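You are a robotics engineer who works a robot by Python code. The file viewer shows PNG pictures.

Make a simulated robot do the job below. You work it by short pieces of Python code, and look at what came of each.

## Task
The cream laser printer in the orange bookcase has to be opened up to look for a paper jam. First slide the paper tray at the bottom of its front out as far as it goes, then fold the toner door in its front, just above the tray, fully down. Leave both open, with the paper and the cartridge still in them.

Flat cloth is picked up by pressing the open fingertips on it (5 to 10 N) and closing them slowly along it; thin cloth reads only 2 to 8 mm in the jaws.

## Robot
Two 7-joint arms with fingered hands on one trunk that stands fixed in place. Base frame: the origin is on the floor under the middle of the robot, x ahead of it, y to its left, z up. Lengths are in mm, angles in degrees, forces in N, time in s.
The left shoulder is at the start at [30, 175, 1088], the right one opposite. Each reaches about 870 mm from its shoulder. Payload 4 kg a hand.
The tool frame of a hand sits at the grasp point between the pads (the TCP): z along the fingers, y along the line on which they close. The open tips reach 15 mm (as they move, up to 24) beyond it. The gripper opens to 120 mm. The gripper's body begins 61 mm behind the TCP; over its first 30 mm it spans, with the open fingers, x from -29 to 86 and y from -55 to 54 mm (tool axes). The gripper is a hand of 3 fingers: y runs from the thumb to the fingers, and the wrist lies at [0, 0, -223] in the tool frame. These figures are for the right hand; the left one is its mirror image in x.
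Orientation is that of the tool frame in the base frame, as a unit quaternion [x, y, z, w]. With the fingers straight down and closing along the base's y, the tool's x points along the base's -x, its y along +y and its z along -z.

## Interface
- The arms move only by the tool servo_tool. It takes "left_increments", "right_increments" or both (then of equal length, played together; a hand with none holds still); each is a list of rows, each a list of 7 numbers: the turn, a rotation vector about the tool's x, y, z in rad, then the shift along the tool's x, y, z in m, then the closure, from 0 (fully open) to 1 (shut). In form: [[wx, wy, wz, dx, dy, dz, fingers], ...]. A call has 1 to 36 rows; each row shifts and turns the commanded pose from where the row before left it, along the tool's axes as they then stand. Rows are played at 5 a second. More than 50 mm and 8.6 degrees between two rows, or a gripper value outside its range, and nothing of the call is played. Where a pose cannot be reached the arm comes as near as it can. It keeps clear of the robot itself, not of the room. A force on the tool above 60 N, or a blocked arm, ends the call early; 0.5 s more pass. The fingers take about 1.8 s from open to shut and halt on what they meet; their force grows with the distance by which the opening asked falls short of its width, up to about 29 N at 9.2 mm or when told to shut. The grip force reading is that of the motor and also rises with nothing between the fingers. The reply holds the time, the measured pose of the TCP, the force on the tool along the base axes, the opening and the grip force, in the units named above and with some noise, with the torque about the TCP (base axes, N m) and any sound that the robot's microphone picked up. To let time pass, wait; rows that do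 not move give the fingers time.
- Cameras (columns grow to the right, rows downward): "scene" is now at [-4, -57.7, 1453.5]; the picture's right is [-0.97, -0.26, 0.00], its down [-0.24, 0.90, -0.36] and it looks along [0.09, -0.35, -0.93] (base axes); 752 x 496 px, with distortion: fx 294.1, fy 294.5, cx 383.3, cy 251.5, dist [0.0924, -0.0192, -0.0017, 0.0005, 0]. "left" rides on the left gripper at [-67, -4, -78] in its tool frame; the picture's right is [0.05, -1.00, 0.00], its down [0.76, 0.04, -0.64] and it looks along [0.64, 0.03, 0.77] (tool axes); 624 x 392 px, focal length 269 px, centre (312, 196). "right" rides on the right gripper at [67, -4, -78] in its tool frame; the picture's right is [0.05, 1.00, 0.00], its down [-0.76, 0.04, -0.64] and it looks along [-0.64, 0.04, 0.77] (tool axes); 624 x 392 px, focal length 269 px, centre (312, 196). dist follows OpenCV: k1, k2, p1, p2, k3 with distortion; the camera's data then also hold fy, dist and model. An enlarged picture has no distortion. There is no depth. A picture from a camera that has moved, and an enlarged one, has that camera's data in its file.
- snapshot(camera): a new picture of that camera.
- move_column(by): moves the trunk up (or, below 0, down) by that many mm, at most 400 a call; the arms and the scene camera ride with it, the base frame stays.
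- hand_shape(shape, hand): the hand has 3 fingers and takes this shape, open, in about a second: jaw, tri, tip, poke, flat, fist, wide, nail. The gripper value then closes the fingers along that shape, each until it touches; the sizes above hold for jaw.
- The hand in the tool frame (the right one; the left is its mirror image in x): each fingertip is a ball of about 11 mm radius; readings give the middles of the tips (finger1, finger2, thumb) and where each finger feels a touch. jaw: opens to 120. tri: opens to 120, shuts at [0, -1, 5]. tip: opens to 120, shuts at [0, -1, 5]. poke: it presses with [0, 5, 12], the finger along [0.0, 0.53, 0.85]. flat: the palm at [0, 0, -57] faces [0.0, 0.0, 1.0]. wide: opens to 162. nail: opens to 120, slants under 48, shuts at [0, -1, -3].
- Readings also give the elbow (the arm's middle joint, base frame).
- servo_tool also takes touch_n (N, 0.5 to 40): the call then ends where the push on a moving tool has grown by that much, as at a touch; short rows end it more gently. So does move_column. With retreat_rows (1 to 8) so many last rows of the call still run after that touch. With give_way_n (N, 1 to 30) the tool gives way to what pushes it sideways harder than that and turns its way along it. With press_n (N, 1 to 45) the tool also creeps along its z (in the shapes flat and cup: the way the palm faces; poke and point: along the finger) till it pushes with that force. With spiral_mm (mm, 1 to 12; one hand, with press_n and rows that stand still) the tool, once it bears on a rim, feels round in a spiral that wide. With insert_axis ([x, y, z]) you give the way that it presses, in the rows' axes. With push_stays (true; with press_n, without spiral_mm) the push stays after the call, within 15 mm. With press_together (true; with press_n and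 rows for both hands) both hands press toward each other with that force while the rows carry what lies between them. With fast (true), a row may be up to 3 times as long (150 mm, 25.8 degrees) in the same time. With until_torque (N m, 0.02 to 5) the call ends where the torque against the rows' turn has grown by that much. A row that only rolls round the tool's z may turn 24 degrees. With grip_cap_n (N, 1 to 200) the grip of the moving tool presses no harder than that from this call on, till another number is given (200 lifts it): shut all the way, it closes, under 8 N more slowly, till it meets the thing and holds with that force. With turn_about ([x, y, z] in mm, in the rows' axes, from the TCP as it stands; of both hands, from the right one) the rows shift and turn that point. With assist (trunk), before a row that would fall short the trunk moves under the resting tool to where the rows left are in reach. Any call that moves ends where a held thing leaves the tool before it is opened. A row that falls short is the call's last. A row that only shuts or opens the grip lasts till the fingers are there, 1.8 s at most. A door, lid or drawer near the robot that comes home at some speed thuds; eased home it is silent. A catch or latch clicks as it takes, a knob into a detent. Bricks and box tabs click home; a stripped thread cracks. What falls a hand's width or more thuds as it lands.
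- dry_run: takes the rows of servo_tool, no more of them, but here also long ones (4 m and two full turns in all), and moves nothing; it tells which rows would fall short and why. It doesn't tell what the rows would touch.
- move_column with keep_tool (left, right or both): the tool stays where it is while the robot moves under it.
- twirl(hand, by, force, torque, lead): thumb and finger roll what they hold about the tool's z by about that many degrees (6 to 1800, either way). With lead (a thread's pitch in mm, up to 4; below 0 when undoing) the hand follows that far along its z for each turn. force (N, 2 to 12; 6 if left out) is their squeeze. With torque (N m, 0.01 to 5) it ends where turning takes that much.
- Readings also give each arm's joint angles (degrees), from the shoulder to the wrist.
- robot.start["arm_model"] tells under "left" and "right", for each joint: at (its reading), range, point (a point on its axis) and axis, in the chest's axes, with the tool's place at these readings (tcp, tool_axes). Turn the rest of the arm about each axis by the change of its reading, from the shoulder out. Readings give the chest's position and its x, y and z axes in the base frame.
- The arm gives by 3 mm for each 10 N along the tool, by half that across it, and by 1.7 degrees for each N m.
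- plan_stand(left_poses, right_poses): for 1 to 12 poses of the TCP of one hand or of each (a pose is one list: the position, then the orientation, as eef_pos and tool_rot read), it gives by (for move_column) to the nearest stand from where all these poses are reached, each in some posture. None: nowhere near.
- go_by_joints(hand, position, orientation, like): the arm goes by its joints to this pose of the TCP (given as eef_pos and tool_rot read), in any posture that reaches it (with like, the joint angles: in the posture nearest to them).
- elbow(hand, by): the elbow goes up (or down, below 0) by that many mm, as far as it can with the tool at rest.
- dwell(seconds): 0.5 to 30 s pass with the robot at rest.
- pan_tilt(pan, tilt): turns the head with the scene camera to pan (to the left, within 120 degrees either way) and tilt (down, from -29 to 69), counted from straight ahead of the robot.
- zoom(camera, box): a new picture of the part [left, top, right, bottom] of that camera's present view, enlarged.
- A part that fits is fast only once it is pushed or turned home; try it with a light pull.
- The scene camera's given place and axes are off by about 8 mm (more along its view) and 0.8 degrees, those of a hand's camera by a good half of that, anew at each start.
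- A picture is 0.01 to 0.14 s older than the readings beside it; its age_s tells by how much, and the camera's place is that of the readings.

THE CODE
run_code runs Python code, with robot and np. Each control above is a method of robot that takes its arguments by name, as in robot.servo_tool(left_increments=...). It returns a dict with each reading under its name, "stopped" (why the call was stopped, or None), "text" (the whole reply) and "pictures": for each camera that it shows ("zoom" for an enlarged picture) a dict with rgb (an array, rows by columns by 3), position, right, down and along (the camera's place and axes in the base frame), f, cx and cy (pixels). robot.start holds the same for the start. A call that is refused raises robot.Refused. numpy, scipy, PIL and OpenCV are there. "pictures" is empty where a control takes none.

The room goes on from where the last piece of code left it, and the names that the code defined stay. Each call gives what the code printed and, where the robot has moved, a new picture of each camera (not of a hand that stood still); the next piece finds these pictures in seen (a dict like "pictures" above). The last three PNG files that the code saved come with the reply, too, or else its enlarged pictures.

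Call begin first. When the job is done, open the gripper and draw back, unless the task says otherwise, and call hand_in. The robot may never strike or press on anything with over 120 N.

Request:
begin()

```text
The code runs in /workdir/runs/start0.
time: 0.0
left_eef_pos: [443.3, -56.7, 855.6]
left_tool_rot: [0.0, 1.0, 0.0, 0.0]
left_force: [-0.1, -0.9, 0.1]
left_moment: [0.02, -0.01, 0.0]
left_gripper_width: 120.0
left_grasp_force: 0.0
left_shape: jaw
left_fingertips: [[-15.0, 71.8, 5.0], [15.1, 70.8, 4.9], [-0.5, -71.8, 3.3]]
left_joint angles: [-38.8, 55.3, -15.5, 98.1, -7.8, 37.7, 125.3]
left_elbow: [262.6, 65.2, 1299.5]
right_eef_pos: [364.2, -524.2, 942.6]
right_tool_rot: [0.0, 1.0, -0.002, 0.0]
right_force: [0.2, 0.9, 0.3]
right_moment: [0.03, -0.01, -0.02]
right_gripper_width: 119.8
right_grasp_force: 0.1
right_shape: jaw
right_fingertips: [[15.1, 70.3, 4.8], [-14.4, 70.0, 5.1], [0.0, -71.7, 2.8]]
right_joint angles: [36.9, 22.0, -6.7, 94.3, -15.6, 51.0, -124.4]
right_elbow: [155.1, -367.0, 1332.4]
trunk travel left (down, up): [-150.0, 390.0]
chest position: [0.9, -1.0, 1088.0]
chest axes: [[1.0, 0.0, -0.0004], [0.0, 1.0, 0.0001], [0.0004, -0.0001, 1.0]]
head pan, tilt: [-75.0, 68.8]
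at 0 s; pictures: scene, right, left
```

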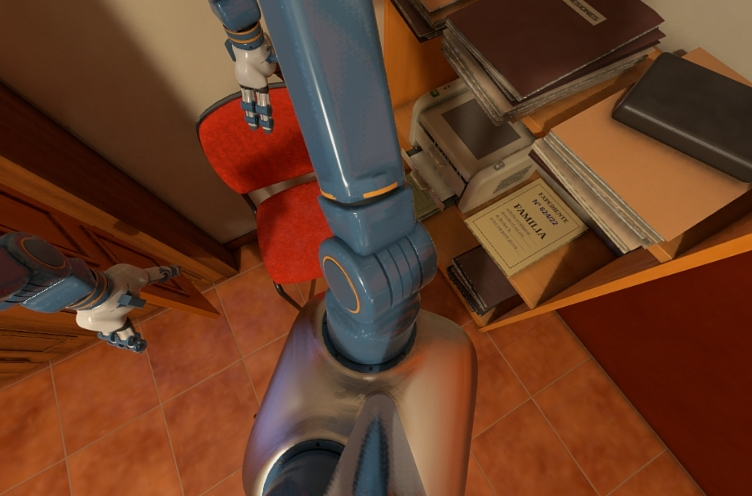

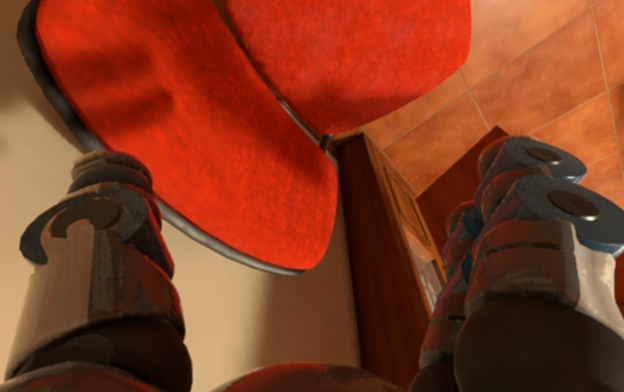

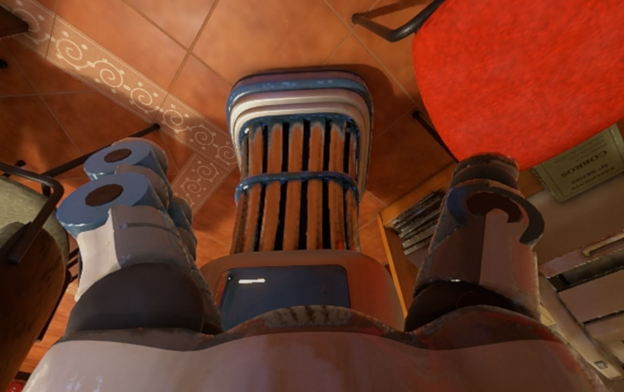

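```python
import json
print(robot.start.keys())
print(json.dumps(robot.start["arm_model"], default=lambda o: np.asarray(o).tolist()))
for k,v in robot.start['pictures'].items():
    print(k,{a:(b if a!='rgb' else b.shape) for a,b in v.items()})
z=robot.zoom(camera="scene", box=[370,60,590,260])
print(z['text'])
```

```text
dict_keys(['stopped', 'text', 'time', 'left_eef_pos', 'left_tool_rot', 'left_force', 'left_moment', 'left_gripper_width', 'left_grasp_force', 'left_shape', 'left_fingertips', 'left_joint angles', 'left_elbow', 'right_eef_pos', 'right_tool_rot', 'right_force', 'right_moment', 'right_gripper_width', 'right_grasp_force', 'right_shape', 'right_fingertips', 'right_joint angles', 'right_elbow', 'trunk travel left (down, up)', 'chest position', 'chest axes', 'head pan, tilt', 'pictures', 'arm_model'])
{"left": {"at": [-38.81, 55.3, -15.55, 98.15, -7.82, 37.66, 125.33], "range": [[-129.0, 129.0], [-84.0, 118.0], [-147.0, 147.0], [2.0, 147.0], [-164.0, 164.0], [-115.0, 115.0], [-172.0, 172.0]], "point": [[29.7, 120.2, -150.1], [29.6, 175.1, 0.2], [93.5, 146.2, 71.3], [264.2, 64.6, 211.9], [339.1, 17.5, 156.0], [443.3, -56.3, -9.4], [443.3, -56.3, -79.4]], "axis": [[-0.0003, 0.343, 0.9394], [0.6269, 0.7319, -0.267], [-0.6404, 0.2888, -0.7117], [0.485, 0.8706, -0.0831], [-0.4988, 0.3534, 0.7914], [0.5783, 0.8159, 0.0002], [-0.0005, 0.0002, 1.0]], "slides": [false, false, false, false, false, false, false], "tcp": [443.4, -56.3, -232.0], "tool_axes": [[-1.0, -0.0001, -0.0005], [-0.0001, 1.0, -0.0001], [0.0005, -0.0002, -1.0]]}, "right": {"at": [36.92, 21.99, -6.73, 94.26, -15.59, 50.99, -124.37], "range": [[-129.0, 129.0], [-84.0, 118.0], [-147.0, 147.0], [2.0, 147.0], [-164.0, 164.0], [-115.0, 115.0], [-172.0, 172.0]], "point": [[29.7, -120.1, -150.1], [29.6, -174.9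, 0.2], [59.5, -227.8, 79.5], [153.1, -368.3, 243.9], [228.7, -431.8, 209.2], [362.9, -523.6, 77.9], [362.9, -523.7, 7.9]], "axis": [[0.0003, 0.3428, -0.9394], [0.6006, 0.751, 0.2743], [0.299, -0.5292, 0.7941], [0.6833, 0.6996, 0.2089], [0.642, -0.4395, -0.6282], [0.5648, 0.8253, -0.0002], [0.0011, -0.001, -1.0]], "slides": [false, false, false, false, false, false, false], "tcp": [363.1, -523.9, -144.7], "tool_axes": [[-1.0, 0.0002, -0.0011], [0.0002, 1.0, -0.001], [0.0011, -0.001, -1.0]]}}
scene {'position': array([  -4. ,  -57.7, 1453.5]), 'right': array([-9.659e-01, -2.590e-01,  3.000e-04]), 'down': array([-0.2415,  0.9003, -0.3622]), 'along': array([ 0.0935, -0.3499, -0.9321]), 'f': 294.1, 'cx': 383.3, 'cy': 251.5, 'fy': 294.5, 'dist': array([ 0.0924, -0.0192, -0.0017,  0.0005,  0.    ]), 'model': 'radial', 'age_s': 0.021, 'rgb': (496, 752, 3)}
right {'position': array([ 296.9, -527.8, 1021.7]), 'right': array([-0.0546,  0.9985, -0.0013]), 'down': array([0.7642, 0.0426, 0.6436]), 'along': array([ 0.6427,  0.0342, -0.7653]), 'f': 268.6, 'cx': 312.0, 'cy': 196.0, 'age_s': 0.043, 'rgb': (392, 624, 3)}
left {'position': array([510.6, -59.1, 933.9]), 'right': array([-0.0532, -0.9985, -0.001 ]), 'down': array([-0.7646,  0.0401,  0.6433]), 'along': array([-0.6423,  0.035 , -0.7656]), 'f': 268.6, 'cx': 312.0, 'cy': 196.0, 'age_s': 0.032, 'rgb': (392, 624, 3)}
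2.58 times; it has an f, cx and cy of its own
at 0 s; pictures: 002_zoom.png
```

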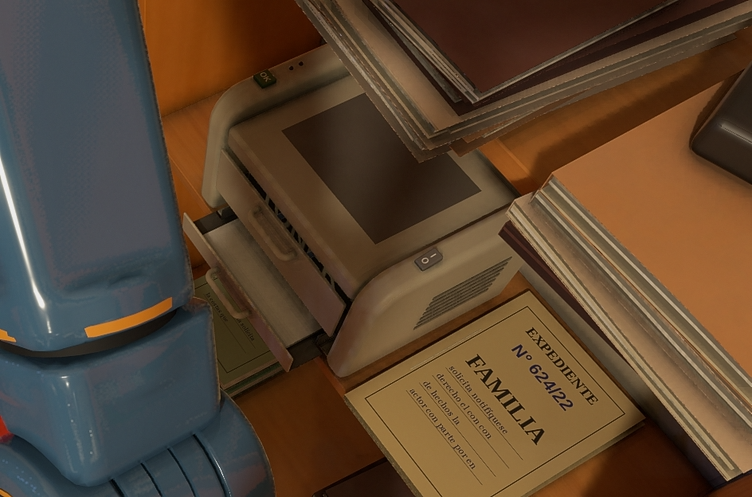

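```python
import numpy as np, cv2
from PIL import Image
from scipy.spatial.transform import Rotation as Rot
np.set_printoptions(precision=1, suppress=True, linewidth=160)
def save(p,name,scale=1):
    im=Image.fromarray(p['rgb'] if isinstance(p,dict) else p)
    if scale!=1: im=im.resize((int(im.width*scale),int(im.height*scale)),Image.LANCZOS)
    im.save(name)
def ray(p,u,v):
    fy=p.get('fy',p['f'])
    if 'dist' in p and p['dist'] is not None:
        K=np.array([[p['f'],0,p['cx']],[0,fy,p['cy']],[0,0,1.]])
        x,y=cv2.undistortPoints(np.array([[[u,v]]],float),K,np.array(p['dist'],float))[0,0]
    else:
        x=(u-p['cx'])/p['f']; y=(v-p['cy'])/fy
    d=x*np.array(p['right'])+y*np.array(p['down'])+np.array(p['along'])
    return np.array(p['position'],float), d/np.linalg.norm(d)
def proj(p,P):
    P=np.asarray(P,float)-p['position']
    c=np.array([P@p['right'],P@p['down'],P@p['along']])
    fy=p.get('fy',p['f'])
    if 'dist' in p and p['dist'] is not None:
        K=np.array([[p['f'],0,p['cx']],[0,fy,p['cy']],[0,0,1.]])
        return cv2.projectPoints(c.reshape(1,1,3),np.zeros(3),np.zeros(3),K,np.array(p['dist'],float))[0][0,0]
    return np.array([p['f']*c[0]/c[2]+p['cx'],fy*c[1]/c[2]+p['cy']])
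def tri(obs):
    A=np.zeros((3,3));b=np.zeros(3);rs=[]
    for p,u,v in obs:
        o,d=ray(p,u,v);M=np.eye(3)-np.outer(d,d);A+=M;b+=M@o;rs.append((o,M))
    X=np.linalg.solve(A,b)
    return X,[round(float(np.linalg.norm(M@(X-o))),1) for o,M in rs]
def onz(p,u,v,z):
    o,d=ray(p,u,v);return o+d*(z-o[2])/d[2]
Z0=z['pictures']['zoom']
S0=robot.start['pictures']
z1=robot.zoom(camera="scene", box=[400,110,520,230])['pictures']['zoom']
save(z1,'z1.png')
zl=robot.zoom(camera="left", box=[424,192,624,392])['pictures']['zoom']
save(zl,'zl.png')
r=robot.pan_tilt(pan=-90,tilt=45)
print(r['text'])
S1=robot.snapshot(camera='scene')['pictures']['scene']
```

```text
time: 1.3
left_eef_pos: [443.3, -56.7, 855.6]
left_tool_rot: [0.0, 1.0, 0.0, 0.0]
left_force: [0.4, -0.3, 0.5]
left_moment: [0.03, -0.03, -0.01]
left_gripper_width: 120.0
left_grasp_force: 0.1
left_shape: jaw
left_fingertips: [[-15.0, 71.8, 5.0], [15.1, 70.8, 4.9], [-0.5, -71.8, 3.3]]
left_joint angles: [-38.8, 55.3, -15.6, 98.2, -7.8, 37.7, 125.3]
left_elbow: [262.6, 65.2, 1299.5]
right_eef_pos: [364.2, -524.2, 942.6]
right_tool_rot: [0.0, 1.0, -0.002, 0.0]
right_force: [0.0, 0.0, 0.4]
right_moment: [0.05, 0.01, 0.02]
right_gripper_width: 119.8
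right_grasp_force: 0.0
right_shape: jaw
right_fingertips: [[15.1, 70.3, 4.8], [-14.4, 70.0, 5.1], [0.0, -71.7, 2.8]]
right_joint angles: [36.9, 22.0, -6.7, 94.3, -15.6, 51.0, -124.4]
right_elbow: [155.1, -367.0, 1332.4]
trunk travel left (down, up): [-150.0, 390.0]
chest position: [0.9, -1.0, 1088.0]
chest axes: [[1.0, 0.0, -0.0004], [0.0, 1.0, 0.0001], [0.0004, -0.0001, 1.0]]
head pan, tilt: [-90.0, 45.0]
at 1 s; pictures: scene, z1.png, zl.png
```

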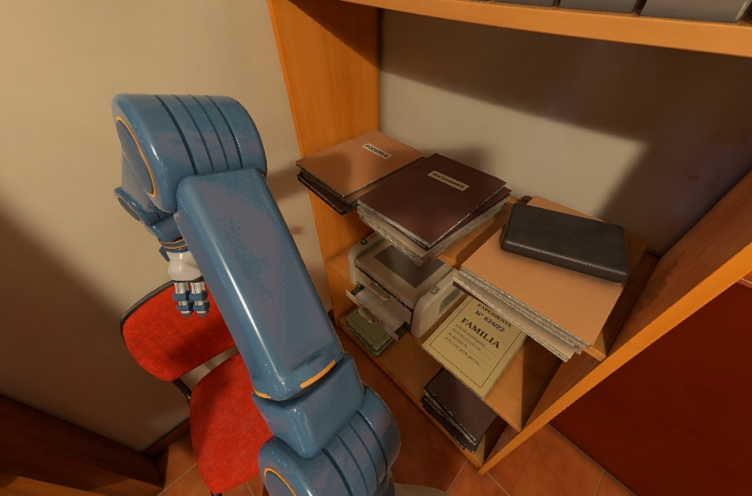

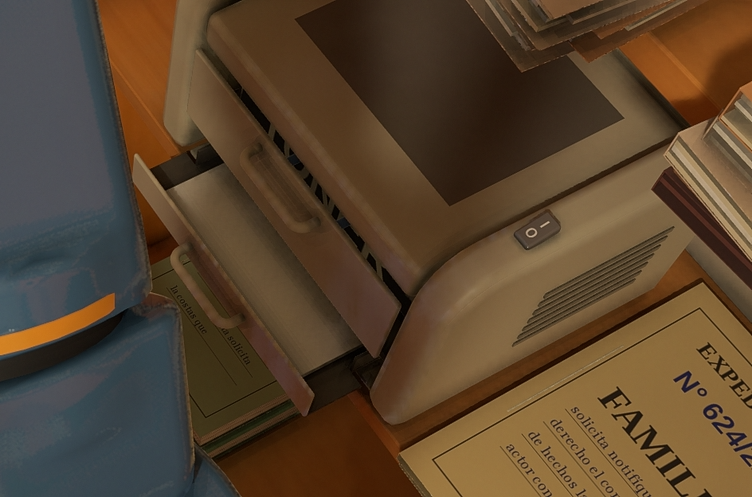

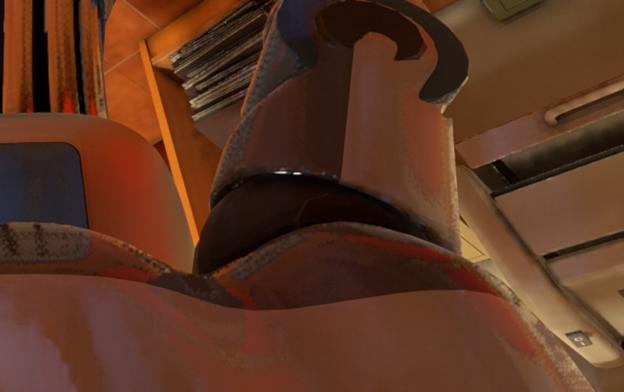

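```python
print({a:(b if a!='rgb' else b.shape) for a,b in S1.items()})
z2=robot.zoom(camera="scene", box=[320,220,480,360])['pictures']['zoom']
save(z2,'z2.png')
r=robot.pan_tilt(pan=-20,tilt=55)
S2=robot.snapshot(camera='scene')['pictures']['scene']
save(S2,'s2.png')
r=robot.pan_tilt(pan=40,tilt=45)
S3=robot.snapshot(camera='scene')['pictures']['scene']
print(S2['position'],S3['position'])
```

```text
{'position': array([ -19.4,  -88.8, 1484.7]), 'right': array([-1., -0.,  0.]), 'down': array([-0. ,  0.7, -0.7]), 'along': array([ 0. , -0.7, -0.7]), 'f': 294.1, 'cx': 383.3, 'cy': 251.5, 'fy': 294.5, 'dist': array([ 0.1, -0. , -0. ,  0. ,  0. ]), 'model': 'radial', 'age_s': 0.037, 'rgb': (496, 752, 3)}
[  53.8  -26.8 1470. ] [  48.6   56.9 1484.8]
at 5 s; pictures: scene, z2.png, s2.png
```

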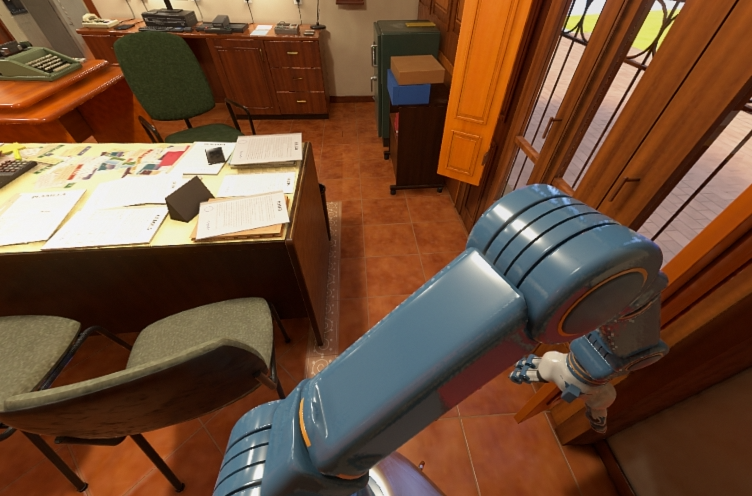

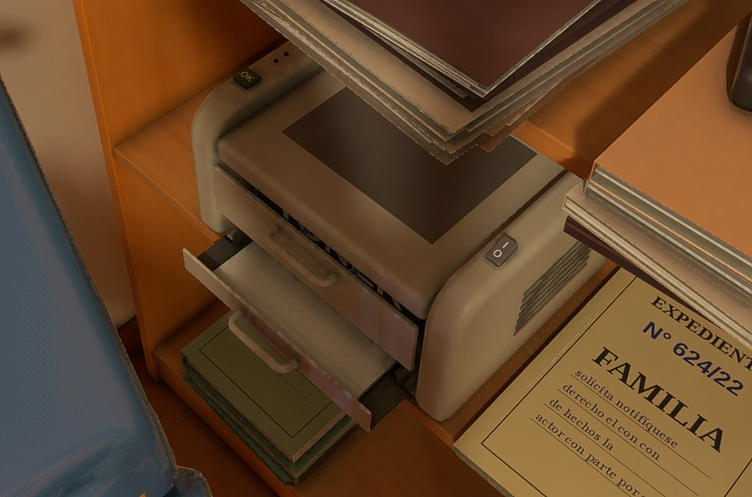

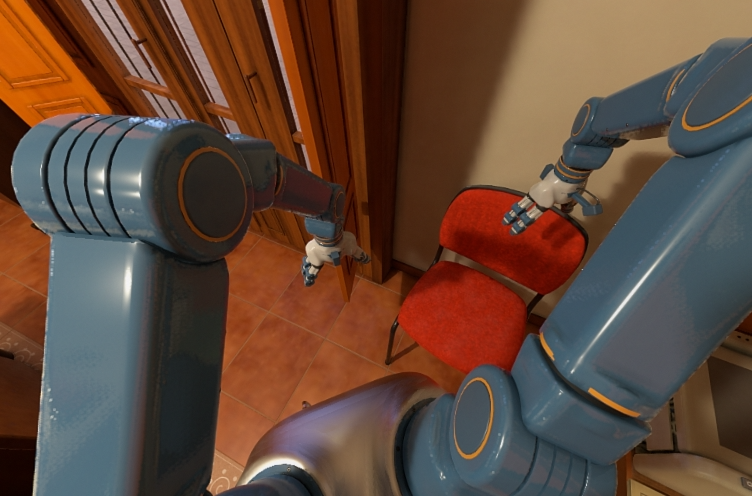

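```python
np.set_printoptions(precision=3, suppress=True, linewidth=160)
print('case right front floor',onz(S1,482,474,0),onz(S0['scene'],481,331,0))
print('case left front floor',onz(z2,152,378,0))
print('case right back floor',onz(S1,548,423,0))
print('chair legs',onz(S2,388,364,0))
print('corner',onz(S2,385,275,0))
pts={'trayL':[(z1,136,154),(z2,184,249)],'trayR':[(z1,314,393),(z2,371,413)],'doorL':[(z1,197,48),(z2,215,165)],'doorR':[(z1,401,305),(z2,417,325)],
'darkc':[(z1,450,206),(z2,433,244)],'darkl':[(z1,294,18),(z2,282,132)],'sw':[(z1,532,233),(z2,498,254)]}
for k,o in pts.items(): print(k,tri(o))
print(ray(zl,578,339))
print('sw',tri([(z1,532,233),(z2,498,254),(zl,577,338)]))
```

```text
case right front floor [-409.847 -328.52     0.   ] [-409.279 -333.261    0.   ]
case left front floor [ 244.046 -975.242    0.   ]
case right back floor [-740.503 -511.241    0.   ]
chair legs [ 395.542 -175.51     0.   ]
corner [ 858.564 -331.368    0.   ]
trayL (array([ 107.866, -708.309,  679.84 ]), [0.6, 0.6])
trayR (array([ -63.881, -533.531,  684.951]), [0.0, 0.0])
doorL (array([  76.562, -749.569,  753.997]), [0.0, 0.0])
doorR (array([-104.592, -592.939,  724.845]), [1.1, 1.1])
darkc (array([-117.207, -640.954,  774.641]), [0.3, 0.3])
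darkl (array([  13.357, -758.003,  789.671]), [0.1, 0.1])
sw (array([-163.338, -602.778,  810.86 ]), [0.4, 0.4])
(array([510.6, -59.1, 933.9]), array([-0.739, -0.634, -0.227]))
sw (array([-185.384, -667.449,  723.188]), [7.3, 4.4, 10.4])
at 5 s; pictures: none, as the robot has not moved
```

```python
last=r
def upd(r):
    global last
    if 'right_eef_pos' in r: last=r
    return r
def pose(h='right'):
    return np.array(last[h+'_eef_pos'],float), Rot.from_quat(last[h+'_tool_rot'])
def brief(r=None,h='right'):
    r=r or last
    print('t',r.get('time'),'stopped',r.get('stopped'),'| pos',r[h+'_eef_pos'],'rot',r[h+'_tool_rot'],'F',r[h+'_force'],'M',r[h+'_moment'],'w',r[h+'_gripper_width'],'g',r[h+'_grasp_force'],'\n  q',r[h+'_joint angles'],'elbow',r[h+'_elbow'],'chest',r['chest position'])
    known=('time','left_','right_','trunk travel','chest ','head pan')
    for l in r['text'].split('\n'):
        if not l.startswith(known) or 'touch' in l: print('  >',l)
def rows_between(p0,R0,p1,R1,g,step=30,astep=6,n=None,g0=None):
    rv=(R0.inv()*R1).as_rotvec()
    if n is None: n=max(1,int(np.ceil(np.linalg.norm(p1-p0)/step)),int(np.ceil(np.degrees(np.linalg.norm(rv))/astep)))
    rows=[];Rc=R0
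    for i in range(n):
        d=Rc.inv().apply((p1-p0)/n)/1000
        gg=g if g0 is None else g0+(g-g0)*(i+1)/n
        rows.append([*map(float,rv/n),*map(float,d),float(gg)])
        Rc=Rc*Rot.from_rotvec(rv/n)
    return rows
def go(p1,R1=None,g=0,h='right',step=30,astep=6,dry=False,hold=0,**kw):
    p0,R0=pose(h)
    if R1 is None: R1=R0
    rows=rows_between(p0,R0,np.array(p1,float),R1,g,step,astep)+[[0,0,0,0,0,0,g]]*hold
    if dry:
        r=robot.dry_run(**{h+'_increments':rows[:36]}); print(r['text']); return r
    while rows:
        r=upd(robot.servo_tool(**{h+'_increments':rows[:36]},**kw)); rows=rows[36:]
        if r['stopped']: break
    brief(r,h)
    return r
def Rzx(z,x):
    z=np.array(z,float);z/=np.linalg.norm(z);x=np.array(x,float);x-=z*(x@z);x/=np.linalg.norm(x)
    return Rot.from_matrix(np.c_[x,np.cross(z,x),z])
def Rzy(z,y):
    z=np.array(z,float);z/=np.linalg.norm(z);y=np.array(y,float);y-=z*(y@z);y/=np.linalg.norm(y)
    return Rot.from_matrix(np.c_[np.cross(y,z),y,z])
AM=robot.start['arm_model']
def fk(q,h='right',chest=None):
    m=AM[h];chest=np.array(last['chest position'] if chest is None else chest,float)
    Rm=np.eye(3);t=np.zeros(3);pts=[]
    for i in range(7):
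        a=np.array(m['axis'][i]);a=a/np.linalg.norm(a);p=np.array(m['point'][i])
        pts.append(Rm@p+t+chest)
        Ri=Rot.from_rotvec(a*np.radians(q[i]-m['at'][i])).as_matrix()
        t=Rm@(p-Ri@p)+t;Rm=Rm@Ri
    return Rm@np.array(m['tcp'])+t+chest, Rot.from_matrix(Rm@np.array(m['tool_axes']).T), np.array(pts)
upd(robot.pan_tilt(pan=-80,tilt=55))
Rl=Rzx([0,0,-1],[0.707,0.707,0])
go([250,-450,960],Rl,dry=True)
```

```text
every row is in reach
right fingertips at the last pose, as now bent (base frame): [[309.0, -489.0, 957.0], [288.0, -510.0, 957.0], [198.0, -399.0, 959.0]]
at 7 s; pictures: scene
```

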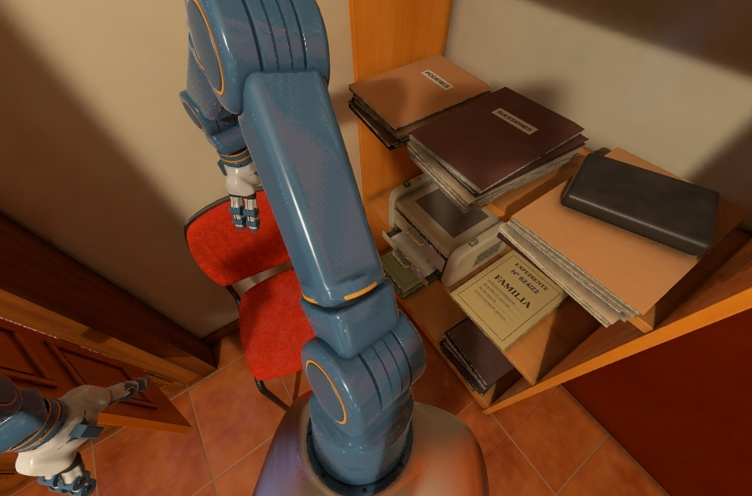

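```python
S4=seen['scene']
go([280,-460,945],Rl)
```

```text
t 12.1 stopped None | pos [279.1, -459.5, 946.1] rot [0.924, 0.382, 0.001, -0.001] F [0.0, -0.9, 0.9] M [0.0, -0.05, 0.0] w 119.8 g 0.0 
  q [14.8, 8.3, -31.6, 119.2, -14.7, 40.1, 9.6] elbow [100.8, -321.4, 1380.2] chest [0.8, -1.0, 1088.0]
  > right joints allow a turn about the tool's z of: [230.0, -190.0]
at 12 s; pictures: scene, right
```

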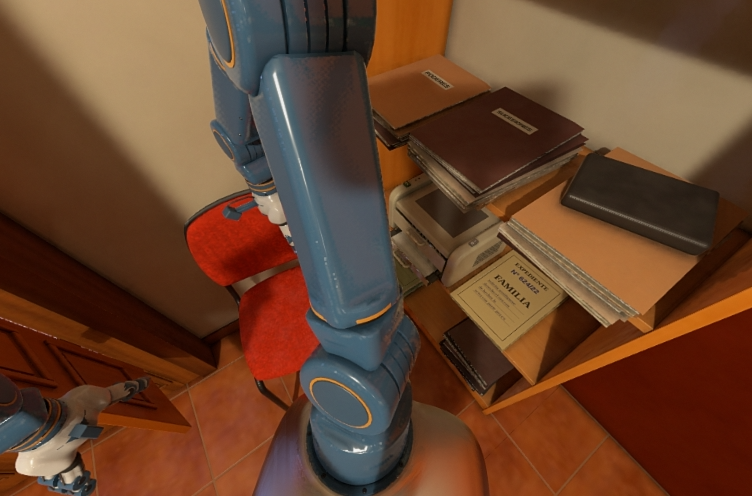

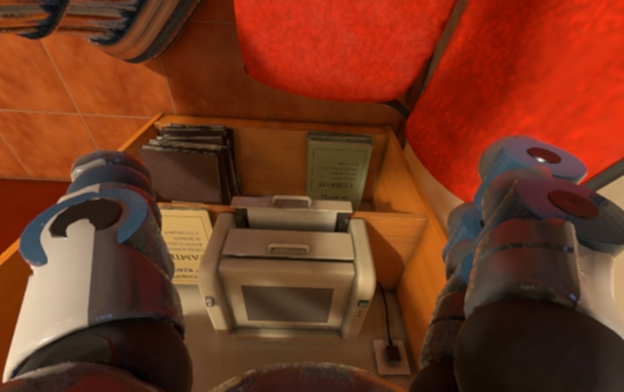

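```python
H1=seen['right']
h1=robot.zoom(camera="right", box=[195,180,385,300])['pictures']['zoom']
save(h1,'h1.png')
print({a:(b if a!='rgb' else b.shape) for a,b in h1.items()})
```

```text
{'position': array([ 324.3, -410.1, 1022.6]), 'right': array([ 0.743, -0.669, -0.   ]), 'down': array([-0.513, -0.569,  0.643]), 'along': array([-0.43 , -0.477, -0.766]), 'f': 877.4, 'cx': 383.9, 'cy': 52.3, 'age_s': 0.044, 'rgb': (392, 624, 3)}
at 12 s; pictures: h1.png
```

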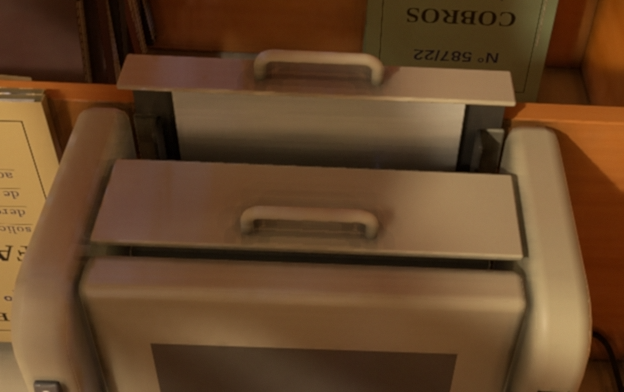

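```python
np.set_printoptions(precision=1, suppress=True, linewidth=160)
pts={'trayL':[(z1,136,154),(z2,184,249),(h1,515,104)],'trayR':[(z1,314,393),(z2,371,413),(h1,117,86)],
'trayRb':[(z1,306,416),(z2,368,431),(h1,127,55)],
'doorL':[(z1,197,48),(z2,215,165),(h1,523,257)],'doorR':[(z1,401,305),(z2,417,325),(h1,91,241)],
'doorRb':[(z1,378,357),(z2,412,370),(h1,115,160)],
'th':[(z1,200,292),(z2,254,349),(h1,319,58)],'dh':[(z1,272,196),(z2,297,267),(h1,309,215)],
'darkc':[(z1,450,206),(z2,433,244),(h1,151,344)],'darkl':[(z1,294,18),(z2,282,132),(h1,457,354)]}
P={}
for k,o in pts.items():
    P[k],e=tri(o);print(k,P[k],e)
for a,b in (('trayL','trayR'),('doorL','doorR'),('darkl','darkc')):
    d=P[a]-P[b];print(np.linalg.norm(d),np.degrees(np.arctan2(d[1],d[0])),d)
# chair
print('chair seat corner',tri([(S4,247,365),(H1,246,68)]))
for z in (430,470):
    print(z,[onz(H1,u,v,z) for u,v in ((246,70),(300,95),(385,100),(420,75),(236,10))])
    print(z,[onz(S2,u,v,z) for u,v in ((398,322),(440,263),(522,297),(510,370))])
for z in (800,850):
    print(z,[onz(S2,u,v,z) for u,v in ((465,188),(520,195),(580,225),(588,250))])
    print(z,[onz(S4,u,v,z) for u,v in ((186,228),(215,201),(250,188))])
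```

```text
trayL [ 119.9 -770.4  599.4] [4.2, 1.3, 4.1]
trayR [ -69.5 -585.   593.7] [4.5, 0.8, 3.8]
trayRb [ -68.8 -583.4  562.3] [3.7, 1.6, 2.7]
doorL [  84.6 -812.5  683.5] [4.8, 1.3, 5.4]
doorR [-109.8 -621.   680.3] [3.7, 2.2, 5.0]
doorRb [-109.5 -618.7  611.9] [4.3, 1.4, 3.8]
th [  40.5 -662.   582.2] [5.3, 3.5, 2.2]
dh [  -0.4 -700.8  667.2] [4.8, 3.3, 1.5]
darkc [-126.4 -689.   713. ] [3.7, 1.0, 3.6]
darkl [  15.5 -828.1  716.5] [4.9, 1.4, 5.3]
265.09429002007585 -44.40685248750817 [ 189.3 -185.5    5.7]
272.8575484767944 -44.569198313943964 [ 194.4 -191.5    3.2]
198.74293409014567 -44.42377791802319 [ 141.9 -139.1    3.5]
chair seat corner (array([ 282.1, -304.2,  833.4]), [114.9, 114.9])
430 [array([ 117.7, -435.6,  430. ]), array([ 165.2, -547.4,  430. ]), array([ 297.5, -681.4,  430. ]), array([ 380.1, -685.3,  430. ]), array([ 184.7, -358.2,  430. ])]
430 [array([ 419.9, -218.2,  430. ]), array([ 598.8, -478.5,  430. ]), array([ 354.2, -700.6,  430. ]), array([ 144.9, -504.5,  430. ])]
470 [array([ 131.6, -433.9,  470. ]), array([ 175.9, -538.1,  470. ]), array([ 299.3, -663.1,  470. ]), array([ 376.4, -666.7,  470. ]), array([ 194.1, -361.7,  470. ])]
470 [array([ 405.8, -210.8,  470. ]), array([ 577.9, -461.1,  470. ]), array([ 342.7, -674.7,  470. ]), array([ 141.4, -486.1,  470. ])]
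800 [array([ 636.4, -520.1,  800. ]), array([ 547.8, -662.2,  800. ]), array([ 386.2, -745.2,  800. ]), array([ 308.3, -704.5,  800. ])]
800 [array([ 641.5, -520. ,  800. ]), array([ 615.8, -633.3,  800. ]), array([ 538.5, -707.1,  800. ])]
850 [array([ 592.9, -483.3,  850. ]), array([ 510.9, -614.8,  850. ]), array([ 361.4, -691.6,  850. ]), array([ 289.3, -653.9,  850. ])]
850 [array([ 593.2, -486.9,  850. ]), array([ 569.4, -591.8,  850. ]), array([ 497.9, -660.1,  850. ])]
at 12 s; pictures: none, as the robot has not moved
```

```python
ang=np.radians(45.55)
N=np.array([np.cos(ang),np.sin(ang),0]);T=np.array([np.sin(ang),-np.cos(ang),0]);U=np.array([0,0,1.])
O=np.array([-12.6,-716.8,0.])
def L(p): p=np.array(p,float)-O; return np.array([p@N,p@T,p[2]])
def W(n,t,z): return O+n*N+t*T+z*U
for k in P: print(k,L(P[k]))
for nm,o in {'fold1':[(S0['scene'],497,126),(S1,420,267),(S4,465,213)],'fold1top':[(S0['scene'],523,99),(S1,429,246),(S4,480,190)],'fold0':[(S1,297,162),(S4,349,86)],'fold2':[(S0['scene'],531,146),(S1,455,272),(S4,500,225)]}.items():
    X,e=tri(o);print(nm,X,L(X),e)
def Rtilt(th,thumb_up=True):
    th=np.radians(th);z=-N*np.cos(th)-U*np.sin(th);y=U*np.cos(th)-N*np.sin(th)
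    return Rzy(z,-y if thumb_up else y)
print(L(pose()[0]),L(last['right_elbow']),L([30,-175,1088]),L([0,0,0]))
for tu in (True,False):
    go(W(190,0,660),Rtilt(25,tu),dry=True)
def q4(R): return [float(v) for v in R.as_quat()]
for tu in (True,False):
    print(robot.plan_stand(right_poses=[[*map(float,W(n,0,582)),*q4(Rtilt(20,tu))] for n in (75,150,230,290)])['text'])
```

```text
trayL [ 54.5 132.1 599.4]
trayR [  54.3 -132.9  593.7]
trayRb [  55.9 -133.5  562.3]
doorL [ -0.2 136.4 683.5]
doorR [   0.3 -136.4  680.3]
doorRb [   2.2 -137.8  611.9]
th [ 76.3  -0.5 582.2]
dh [ 19.9  -2.5 667.2]
darkc [ -59.9 -100.7  713. ]
darkl [-59.8  98.  716.5]
fold1 [ -91.4 -479.2 1051.4] [ 114.4 -222.6 1051.4] [0.3, 0.6, 0.6]
fold1top [-102.6 -470.  1117.4] [ 113.2 -237.1 1117.4] [3.9, 1.4, 2.8]
fold0 [ 233.2 -888.5 1052.7] [  49.5  295.7 1052.7] [0.4, 0.4]
fold2 [-205.  -595.2  903.6] [ -48.  -222.5  903.6] [1.4, 0.7, 1.2]
[388.   28.  946.1] [ 361.7 -195.9 1380.2] [ 416.6 -349.  1088. ] [ 520.5 -493.     0. ]
every row is in reach
right fingertips at the last pose, as now bent (base frame): [[127.0, -553.0, 594.0], [149.0, -574.0, 594.0], [97.0, -605.0, 724.0]]
every row is in reach
right fingertips at the last pose, as now bent (base frame): [[107.0, -617.0, 721.0], [86.0, -596.0, 721.0], [140.0, -562.0, 593.0]]
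by: -100.0
by: -100.0
at 12 s; pictures: scene
```

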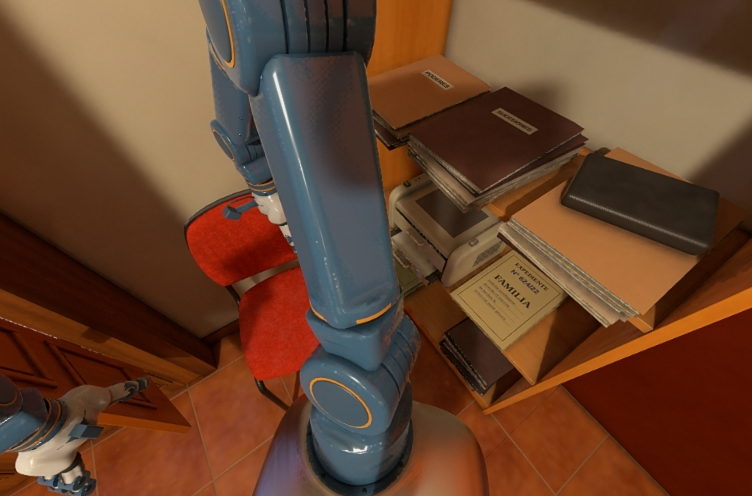

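```python
from scipy.optimize import least_squares
rng=np.array(AM['right']['range'])
def ik(p,R,q0,chest,w=0.02):
    def f(q):
        pp,RR,_=fk(q,chest=chest)
        return np.r_[pp-p,200*(R.inv()*RR).as_rotvec(),w*(q-q0)]
    s=least_squares(f,np.clip(q0,rng[:,0]+1e-3,rng[:,1]-1e-3),bounds=(rng[:,0],rng[:,1]))
    return s.x,np.linalg.norm(s.fun[:6])
q0=np.array(last['right_joint angles'])
print(fk(q0)[0],pose()[0])
for cz in (1088,1000,950):
  for tu in (True,False):
    print('chest',cz,'thumbup',tu)
    q=q0.copy();p0,R0=pose();p0=p0+[0,0,cz-1088]
    p1,R1=W(190,0,660),Rtilt(22,tu)
    for s in np.linspace(0,1,8):
        q,e=ik(p0+(p1-p0)*s,R0*Rot.from_rotvec(s*(R0.inv()*R1).as_rotvec()),q,[1,-1,cz])
    for n,z in ((190,660),(76,582),(180,582),(260,582)):
        q,e=ik(W(n,0,z),R1,q,[1,-1,cz]);pts=fk(q,chest=[1,-1,cz])[2]
        print('  ',n,z,q,round(e,1),'elbow',L(pts[3]),'wrist',L(pts[5]))
```

```text
[ 279.9 -460.4  945.4] [ 279.1 -459.5  946.1]
chest 1088 thumbup True
   190 660 [ 21.4  89.7 -46.5  93.8 -63.2  38.5  -3. ] 0.0 elbow [ 534.5  -43.  1016.8] wrist [396.4  -0.1 743.3]
   76 582 [ 41.8 100.4 -50.5  70.8 -65.9  36.1  -6.2] 0.0 elbow [433.9 -53.7 929.6] wrist [282.4  -0.1 665.3]
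   180 582 [ 30.6  99.5 -43.3  76.2 -61.   43.9  -5.9] 0.0 elbow [497.6 -54.7 948.7] wrist [386.4  -0.1 665.3]
   260 582 [ 23.9  99.2 -37.2  75.7 -56.5  51.6  -7.5] 0.0 elbow [536.1 -62.8 960.1] wrist [466.4  -0.1 665.3]
chest 1088 thumbup False
   190 660 [  5.8 118.  -76.3  93.8  24.5  25.1 112.7] 0.0 elbow [ 613.1 -141.8  912.5] wrist [396.4   0.  743.4]
   76 582 [ 32.8 118.  -77.3  70.8  -6.5  23.1 139. ] 0.0 elbow [ 488.9 -103.8  871. ] wrist [282.4   0.  665.4]
   180 582 [ 17.8 118.  -69.8  76.2  -4.5  30.5 140.6] 0.0 elbow [ 561.6 -120.6  890. ] wrist [386.4   0.  665.4]
   260 582 [  8.6 117.4 -65.   75.7  -3.   38.8 141.7] 0.0 elbow [ 603.1 -138.2  906. ] wrist [466.4   0.  665.4]
chest 1000 thumbup True
   190 660 [ 17.   74.9 -46.9 108.5 -73.1  39.5  -0.1] 0.0 elbow [ 533.9  -35.  1018.2] wrist [396.4  -0.1 743.3]
   76 582 [ 35.   87.1 -50.9  90.8 -79.7  32.6   3.5] 0.0 elbow [454.4 -24.9 921.2] wrist [282.4  -0.1 665.3]
   180 582 [ 24.9  85.1 -42.7  95.6 -71.5  41.8   0.7] 0.0 elbow [511.6 -31.6 946.4] wrist [386.4  -0.1 665.3]
   260 582 [ 18.7  84.2 -36.   95.1 -64.6  50.1  -2.2] 0.0 elbow [546.7 -42.1 961.1] wrist [466.4  -0.1 665.3]
chest 1000 thumbup False
   190 660 [  0.4 105.8 -75.9 108.5  18.9  18.5 107.2] 0.0 elbow [ 638.  -120.5  894.4] wrist [396.4   0.1 743.4]
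   76 582 [ 23.  113.7 -80.5  90.8  19.9  13.3 109.9] 0.0 elbow [534.7 -93.3 818. ] wrist [282.4   0.  665.4]
   180 582 [  6.8 115.6 -75.7  95.6  21.1  22.7 113.7] 0.0 elbow [ 610.1 -131.7  833.6] wrist [386.4   0.  665.4]
   260 582 [ -4.1 116.3 -72.7  95.1  21.4  32.5 117. ] 0.0 elbow [ 652.7 -166.2  848. ] wrist [466.4   0.  665.4]
chest 950 thumbup True
   190 660 [ 15.7  64.8 -46.3 115.  -78.2  43.1  -0.8] 0.0 elbow [ 519.2  -38.2 1024.7] wrist [396.4  -0.1 743.3]
   76 582 [ 33.7  77.5 -49.2  99.4 -88.5  34.9   6.6] 0.0 elbow [448.3 -15.6 925.9] wrist [282.4  -0.1 665.3]
   180 582 [ 23.7  75.6 -41.2 104.2 -78.1  44.1   2.8] 0.0 elbow [503.5 -24.7 950.6] wrist [386.4  -0.1 665.3]
   260 582 [ 17.5  74.9 -34.5 103.7 -69.6  52.2  -0.6] 0.0 elbow [538.2 -36.5 964. ] wrist [466.4  -0.1 665.3]
chest 950 thumbup False
   190 660 [ -1.9  97.6 -76.8 115.    8.6  15.9 110.2] 0.0 elbow [ 644.  -109.3  893.1] wrist [396.4   0.1 743.4]
   76 582 [ 20.1 105.5 -78.5  99.4  10.1   8.5 112.4] 0.0 elbow [545.5 -72.2 811.2] wrist [282.4   0.  665.4]
   180 582 [  4.1 107.2 -74.  104.1  11.8  18.3 115.9] 0.0 elbow [ 622.7 -113.7  829.4] wrist [386.4   0.  665.4]
   260 582 [ -6.7 107.7 -70.9 103.7  12.6  28.5 118.8] 0.0 elbow [ 666.6 -151.7  845.9] wrist [466.4   0.  665.4]
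at 12 s; pictures: none, as the robot has not moved
```

```python
brief(upd(robot.move_column(by=-100)))
go(W(220,0,700),Rtilt(22,True),g=0.0)
```

```text
t 13.9 stopped None | pos [280.1, -460.4, 845.3] rot [0.924, 0.383, 0.002, 0.001] F [0.0, -0.1, -0.8] M [0.0, 0.02, 0.02] w 119.8 g 0.0 
  q [14.0, 8.8, -32.7, 119.3, -14.1, 39.6, 9.0] elbow [103.6, -322.4, 1278.8] chest [0.0, -0.7, 991.0]
t 18.3 stopped None | pos [140.5, -559.2, 700.5] rot [0.313, 0.768, -0.517, -0.213] F [0.2, 0.8, 0.0] M [0.02, -0.01, 0.05] w 119.8 g 0.1 
  q [11.8, 65.6, -45.5, 115.2, -72.7, 44.5, -3.2] elbow [331.7, -297.7, 1067.5] chest [0.0, -0.7, 990.9]
  > right joints allow a turn about the tool's z of: [280.0, -170.0]
at 18 s; pictures: scene, right, left
```

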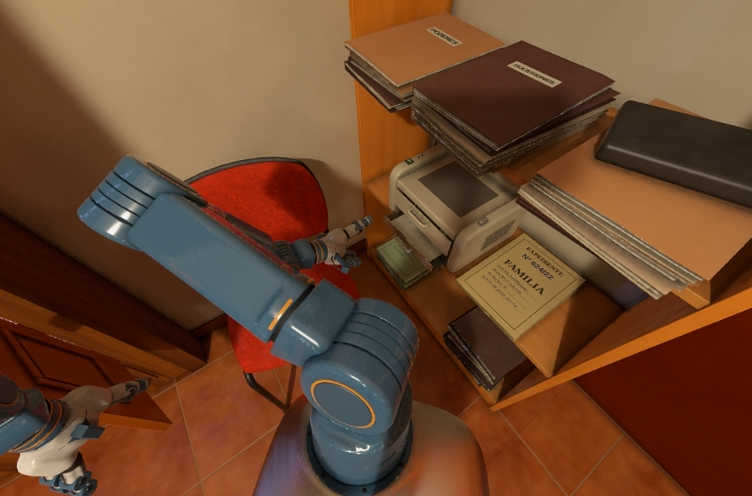

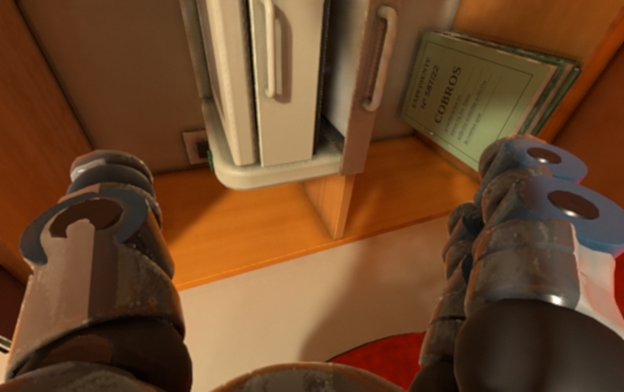

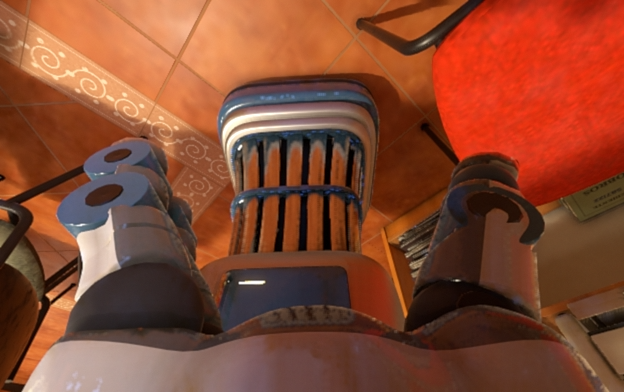

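```python
H2=seen['right'];S5=seen['scene']
h2=robot.zoom(camera="right", box=[200,0,440,190])['pictures']['zoom']
save(h2,'h2.png',1.5)
s5=robot.zoom(camera="scene", box=[370,160,510,280])['pictures']['zoom']
save(s5,'s5.png')
go(W(150,0,630),Rtilt(22,True),g=0.0)
H3=robot.snapshot(camera='right')['pictures']['right']
h3=robot.zoom(camera="right", box=[160,0,480,230])['pictures']['zoom']
save(h3,'h3.png',1.5)
for p in (h2,s5,h3): print(p['rgb'].shape,p['f'],p['cx'],p['cy'])
```

```text
t 19.5 stopped None | pos [91.9, -610.5, 629.6] rot [0.313, 0.767, -0.518, -0.213] F [0.1, -0.4, -0.5] M [0.01, -0.01, -0.04] w 119.8 g 0.0 
  q [23.8, 77.3, -47.1, 104.2, -78.2, 38.0, 2.5] elbow [320.4, -338.0, 981.8] chest [-0.1, -0.6, 990.9]
  > right joints allow a turn about the tool's z of: [270.0, -170.0]
(392, 624, 3) 554.1 295.5 404.4
(497, 752, 3) 1229.3 143.2 378.0
(392, 624, 3) 457.8 298.4 334.1
at 19 s; pictures: scene, right, h2.png, s5.png, h3.png
```

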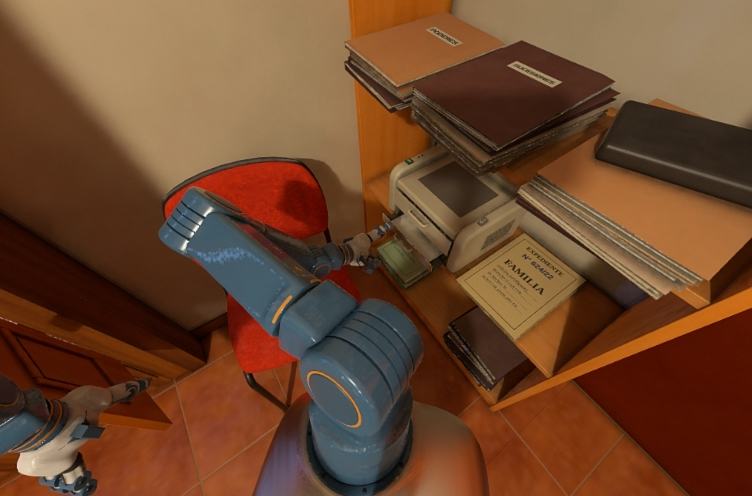

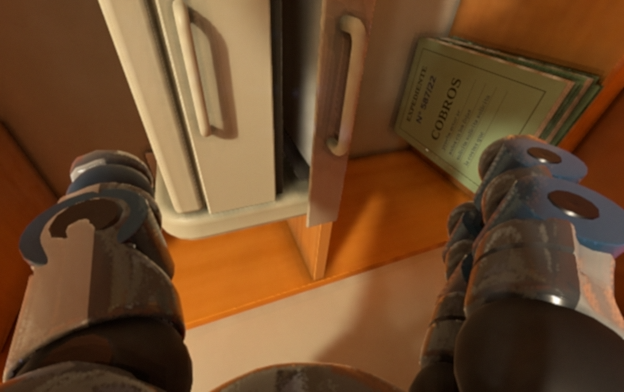

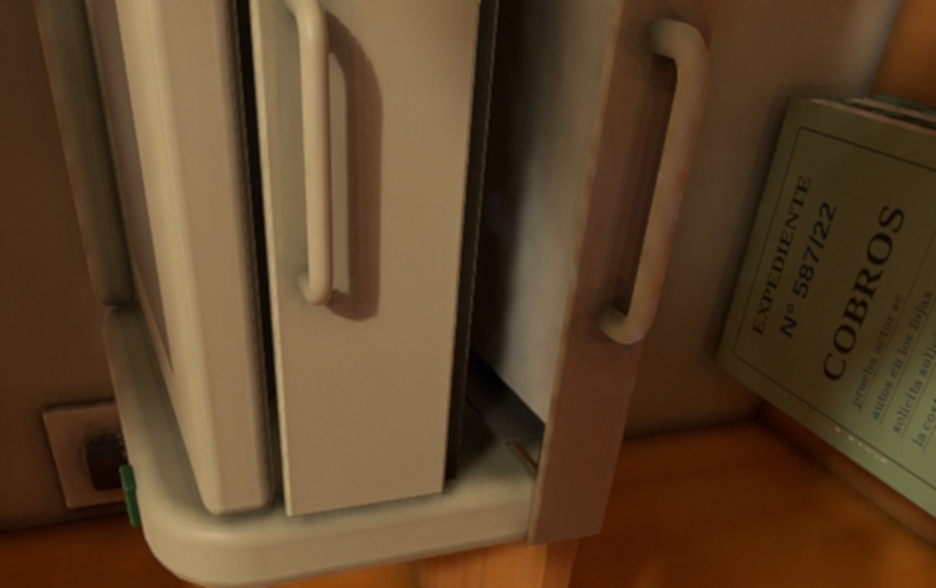

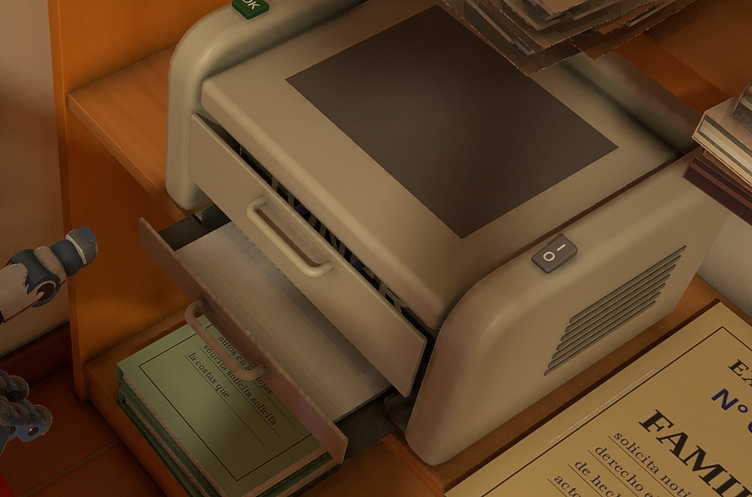

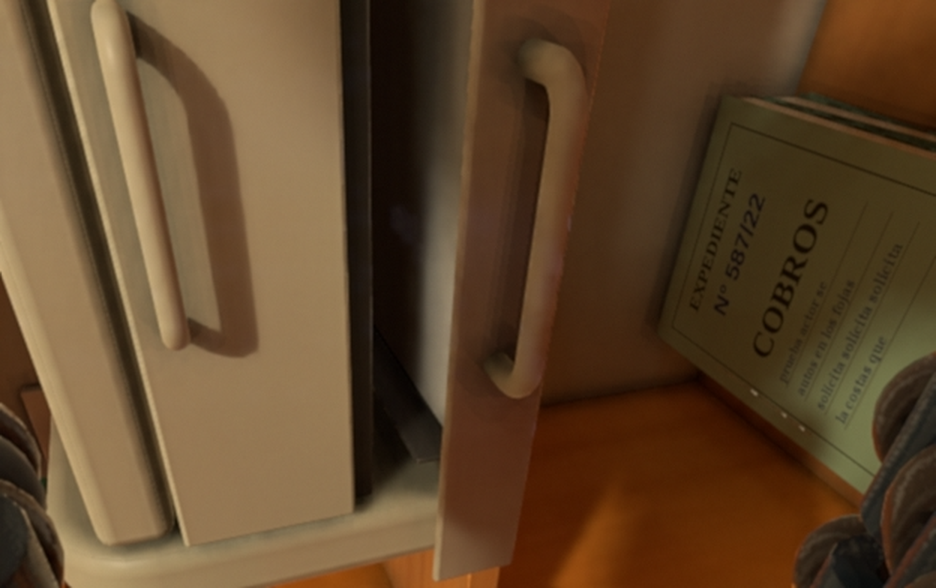

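```python
k=1/1.5
pts={'trayLt':[(h2,528*k,542*k),(h3,434*k,580*k),(h1,515,104)],
'trayLb':[(h2,602*k,534*k),(h3,512*k,562*k),(h1,510,71)],
'doorLt':[(h2,288*k,515*k),(h3,187*k,545*k),(h1,523,257)],
'doorLb':[(h2,442*k,491*k),(h3,354*k,512*k),(h1,511,175)],
'footR':[(h2,660*k,36*k),(h3,532*k,58*k),(h1,260,75)],
'footL':[(h2,606*k,320*k),(h3,496*k,367*k),(h1,377,80)]}
for kk,o in pts.items():
    X,e=tri(o);print(kk,L(X),e,'two',L(tri(o[:2])[0]))
def line_nz(obs):
    A=[];b=[]
    for p,u,v in obs:
        o,d=ray(p,u,v);o=L(o);d=np.array([d@N,d[2]]);d/=np.linalg.norm(d)
        m=np.array([-d[1],d[0]]);A.append(m);b.append(m@o[[0,2]])
    A=np.array(A);b=np.array(b);x=np.linalg.lstsq(A,b,rcond=None)[0];return x,A@x-b
print('tray bar',line_nz([(h2,667*k,200*k),(h3,549*k,230*k),(h1,319,58)]))
print('door bar',line_nz([(h2,317*k,160*k),(h3,143*k,190*k),(h1,309,214)]))
print('tray top',line_nz([(h2,582*k,220*k),(h3,459*k,230*k),(h1,319,96)]))
print('door top',line_nz([(h2,265*k,170*k),(h3,108*k,230*k),(h1,309,250)]))
print('door bot',line_nz([(h2,466*k,170*k),(h3,346*k,230*k),(h1,309,167)]))
print(L(pose()[0]))
```

```text
trayLt [ 45.1 132.5 584.7] [1.2, 0.8, 0.5] two [ 49.8 127.7 587.2]
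trayLb [ 45.9 133.5 550. ] [0.7, 0.2, 0.7] two [ 47.1 132.6 550.4]
doorLt [ -6.9 134.4 673.8] [0.9, 0.5, 1.0] two [ -4.  131.5 674.3]
doorLb [ -6.8 134.9 602.8] [0.7, 0.4, 0.4] two [ -2.9 131.6 604.2]
footR [ 49.4 -44.3 568.9] [0.5, 1.2, 1.7] two [ 54.7 -45.6 572.7]
footL [ 49.2  37.6 569.4] [0.5, 0.4, 0.6] two [ 52.2  35.7 571.4]
tray bar (array([ 68. , 569.1]), array([-0.5,  0.3,  0.1]))
door bar (array([ 16.7, 661.8]), array([-0.3,  0.2,  0.1]))
tray top (array([ 47.4, 584.6]), array([-0.5,  0.3,  0.2]))
door top (array([ -4.6, 673.6]), array([-0.4,  0.2,  0.1]))
door bot (array([ -4.3, 602.6]), array([-0.2,  0.1,  0.1]))
[149.1   0.2 629.6]
at 19 s; pictures: none, as the robot has not moved
```

```python
Rg=Rtilt(12,True)
zg=Rg.apply([0,0,1])
B=W(69,-2,569.5)
go(B-40*zg,Rg,g=0.72,hold=4,step=20)
print(last['right_fingertips'])
h4=robot.zoom(camera="right", box=[160,40,480,270])['pictures']['zoom']
save(h4,'h4.png',1.5)
```

```text
t 21.5 stopped None | pos [62.0, -637.6, 578.0] rot [0.294, 0.72, -0.583, -0.236] F [-0.1, -1.1, -0.7] M [-0.01, -0.02, 0.0] w 33.3 g 0.0 
  q [32.6, 90.8, -46.9, 87.8, -73.4, 47.0, 1.2] elbow [297.2, -355.7, 893.8] chest [-0.1, -0.7, 990.8]
  > right joints allow a turn about the tool's z of: [210.0, -170.0]
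[[14.8, 25.1, 3.1], [-15.5, 25.0, 2.4], [-0.1, -25.7, 2.4]]
at 21 s; pictures: scene, right, h4.png
```

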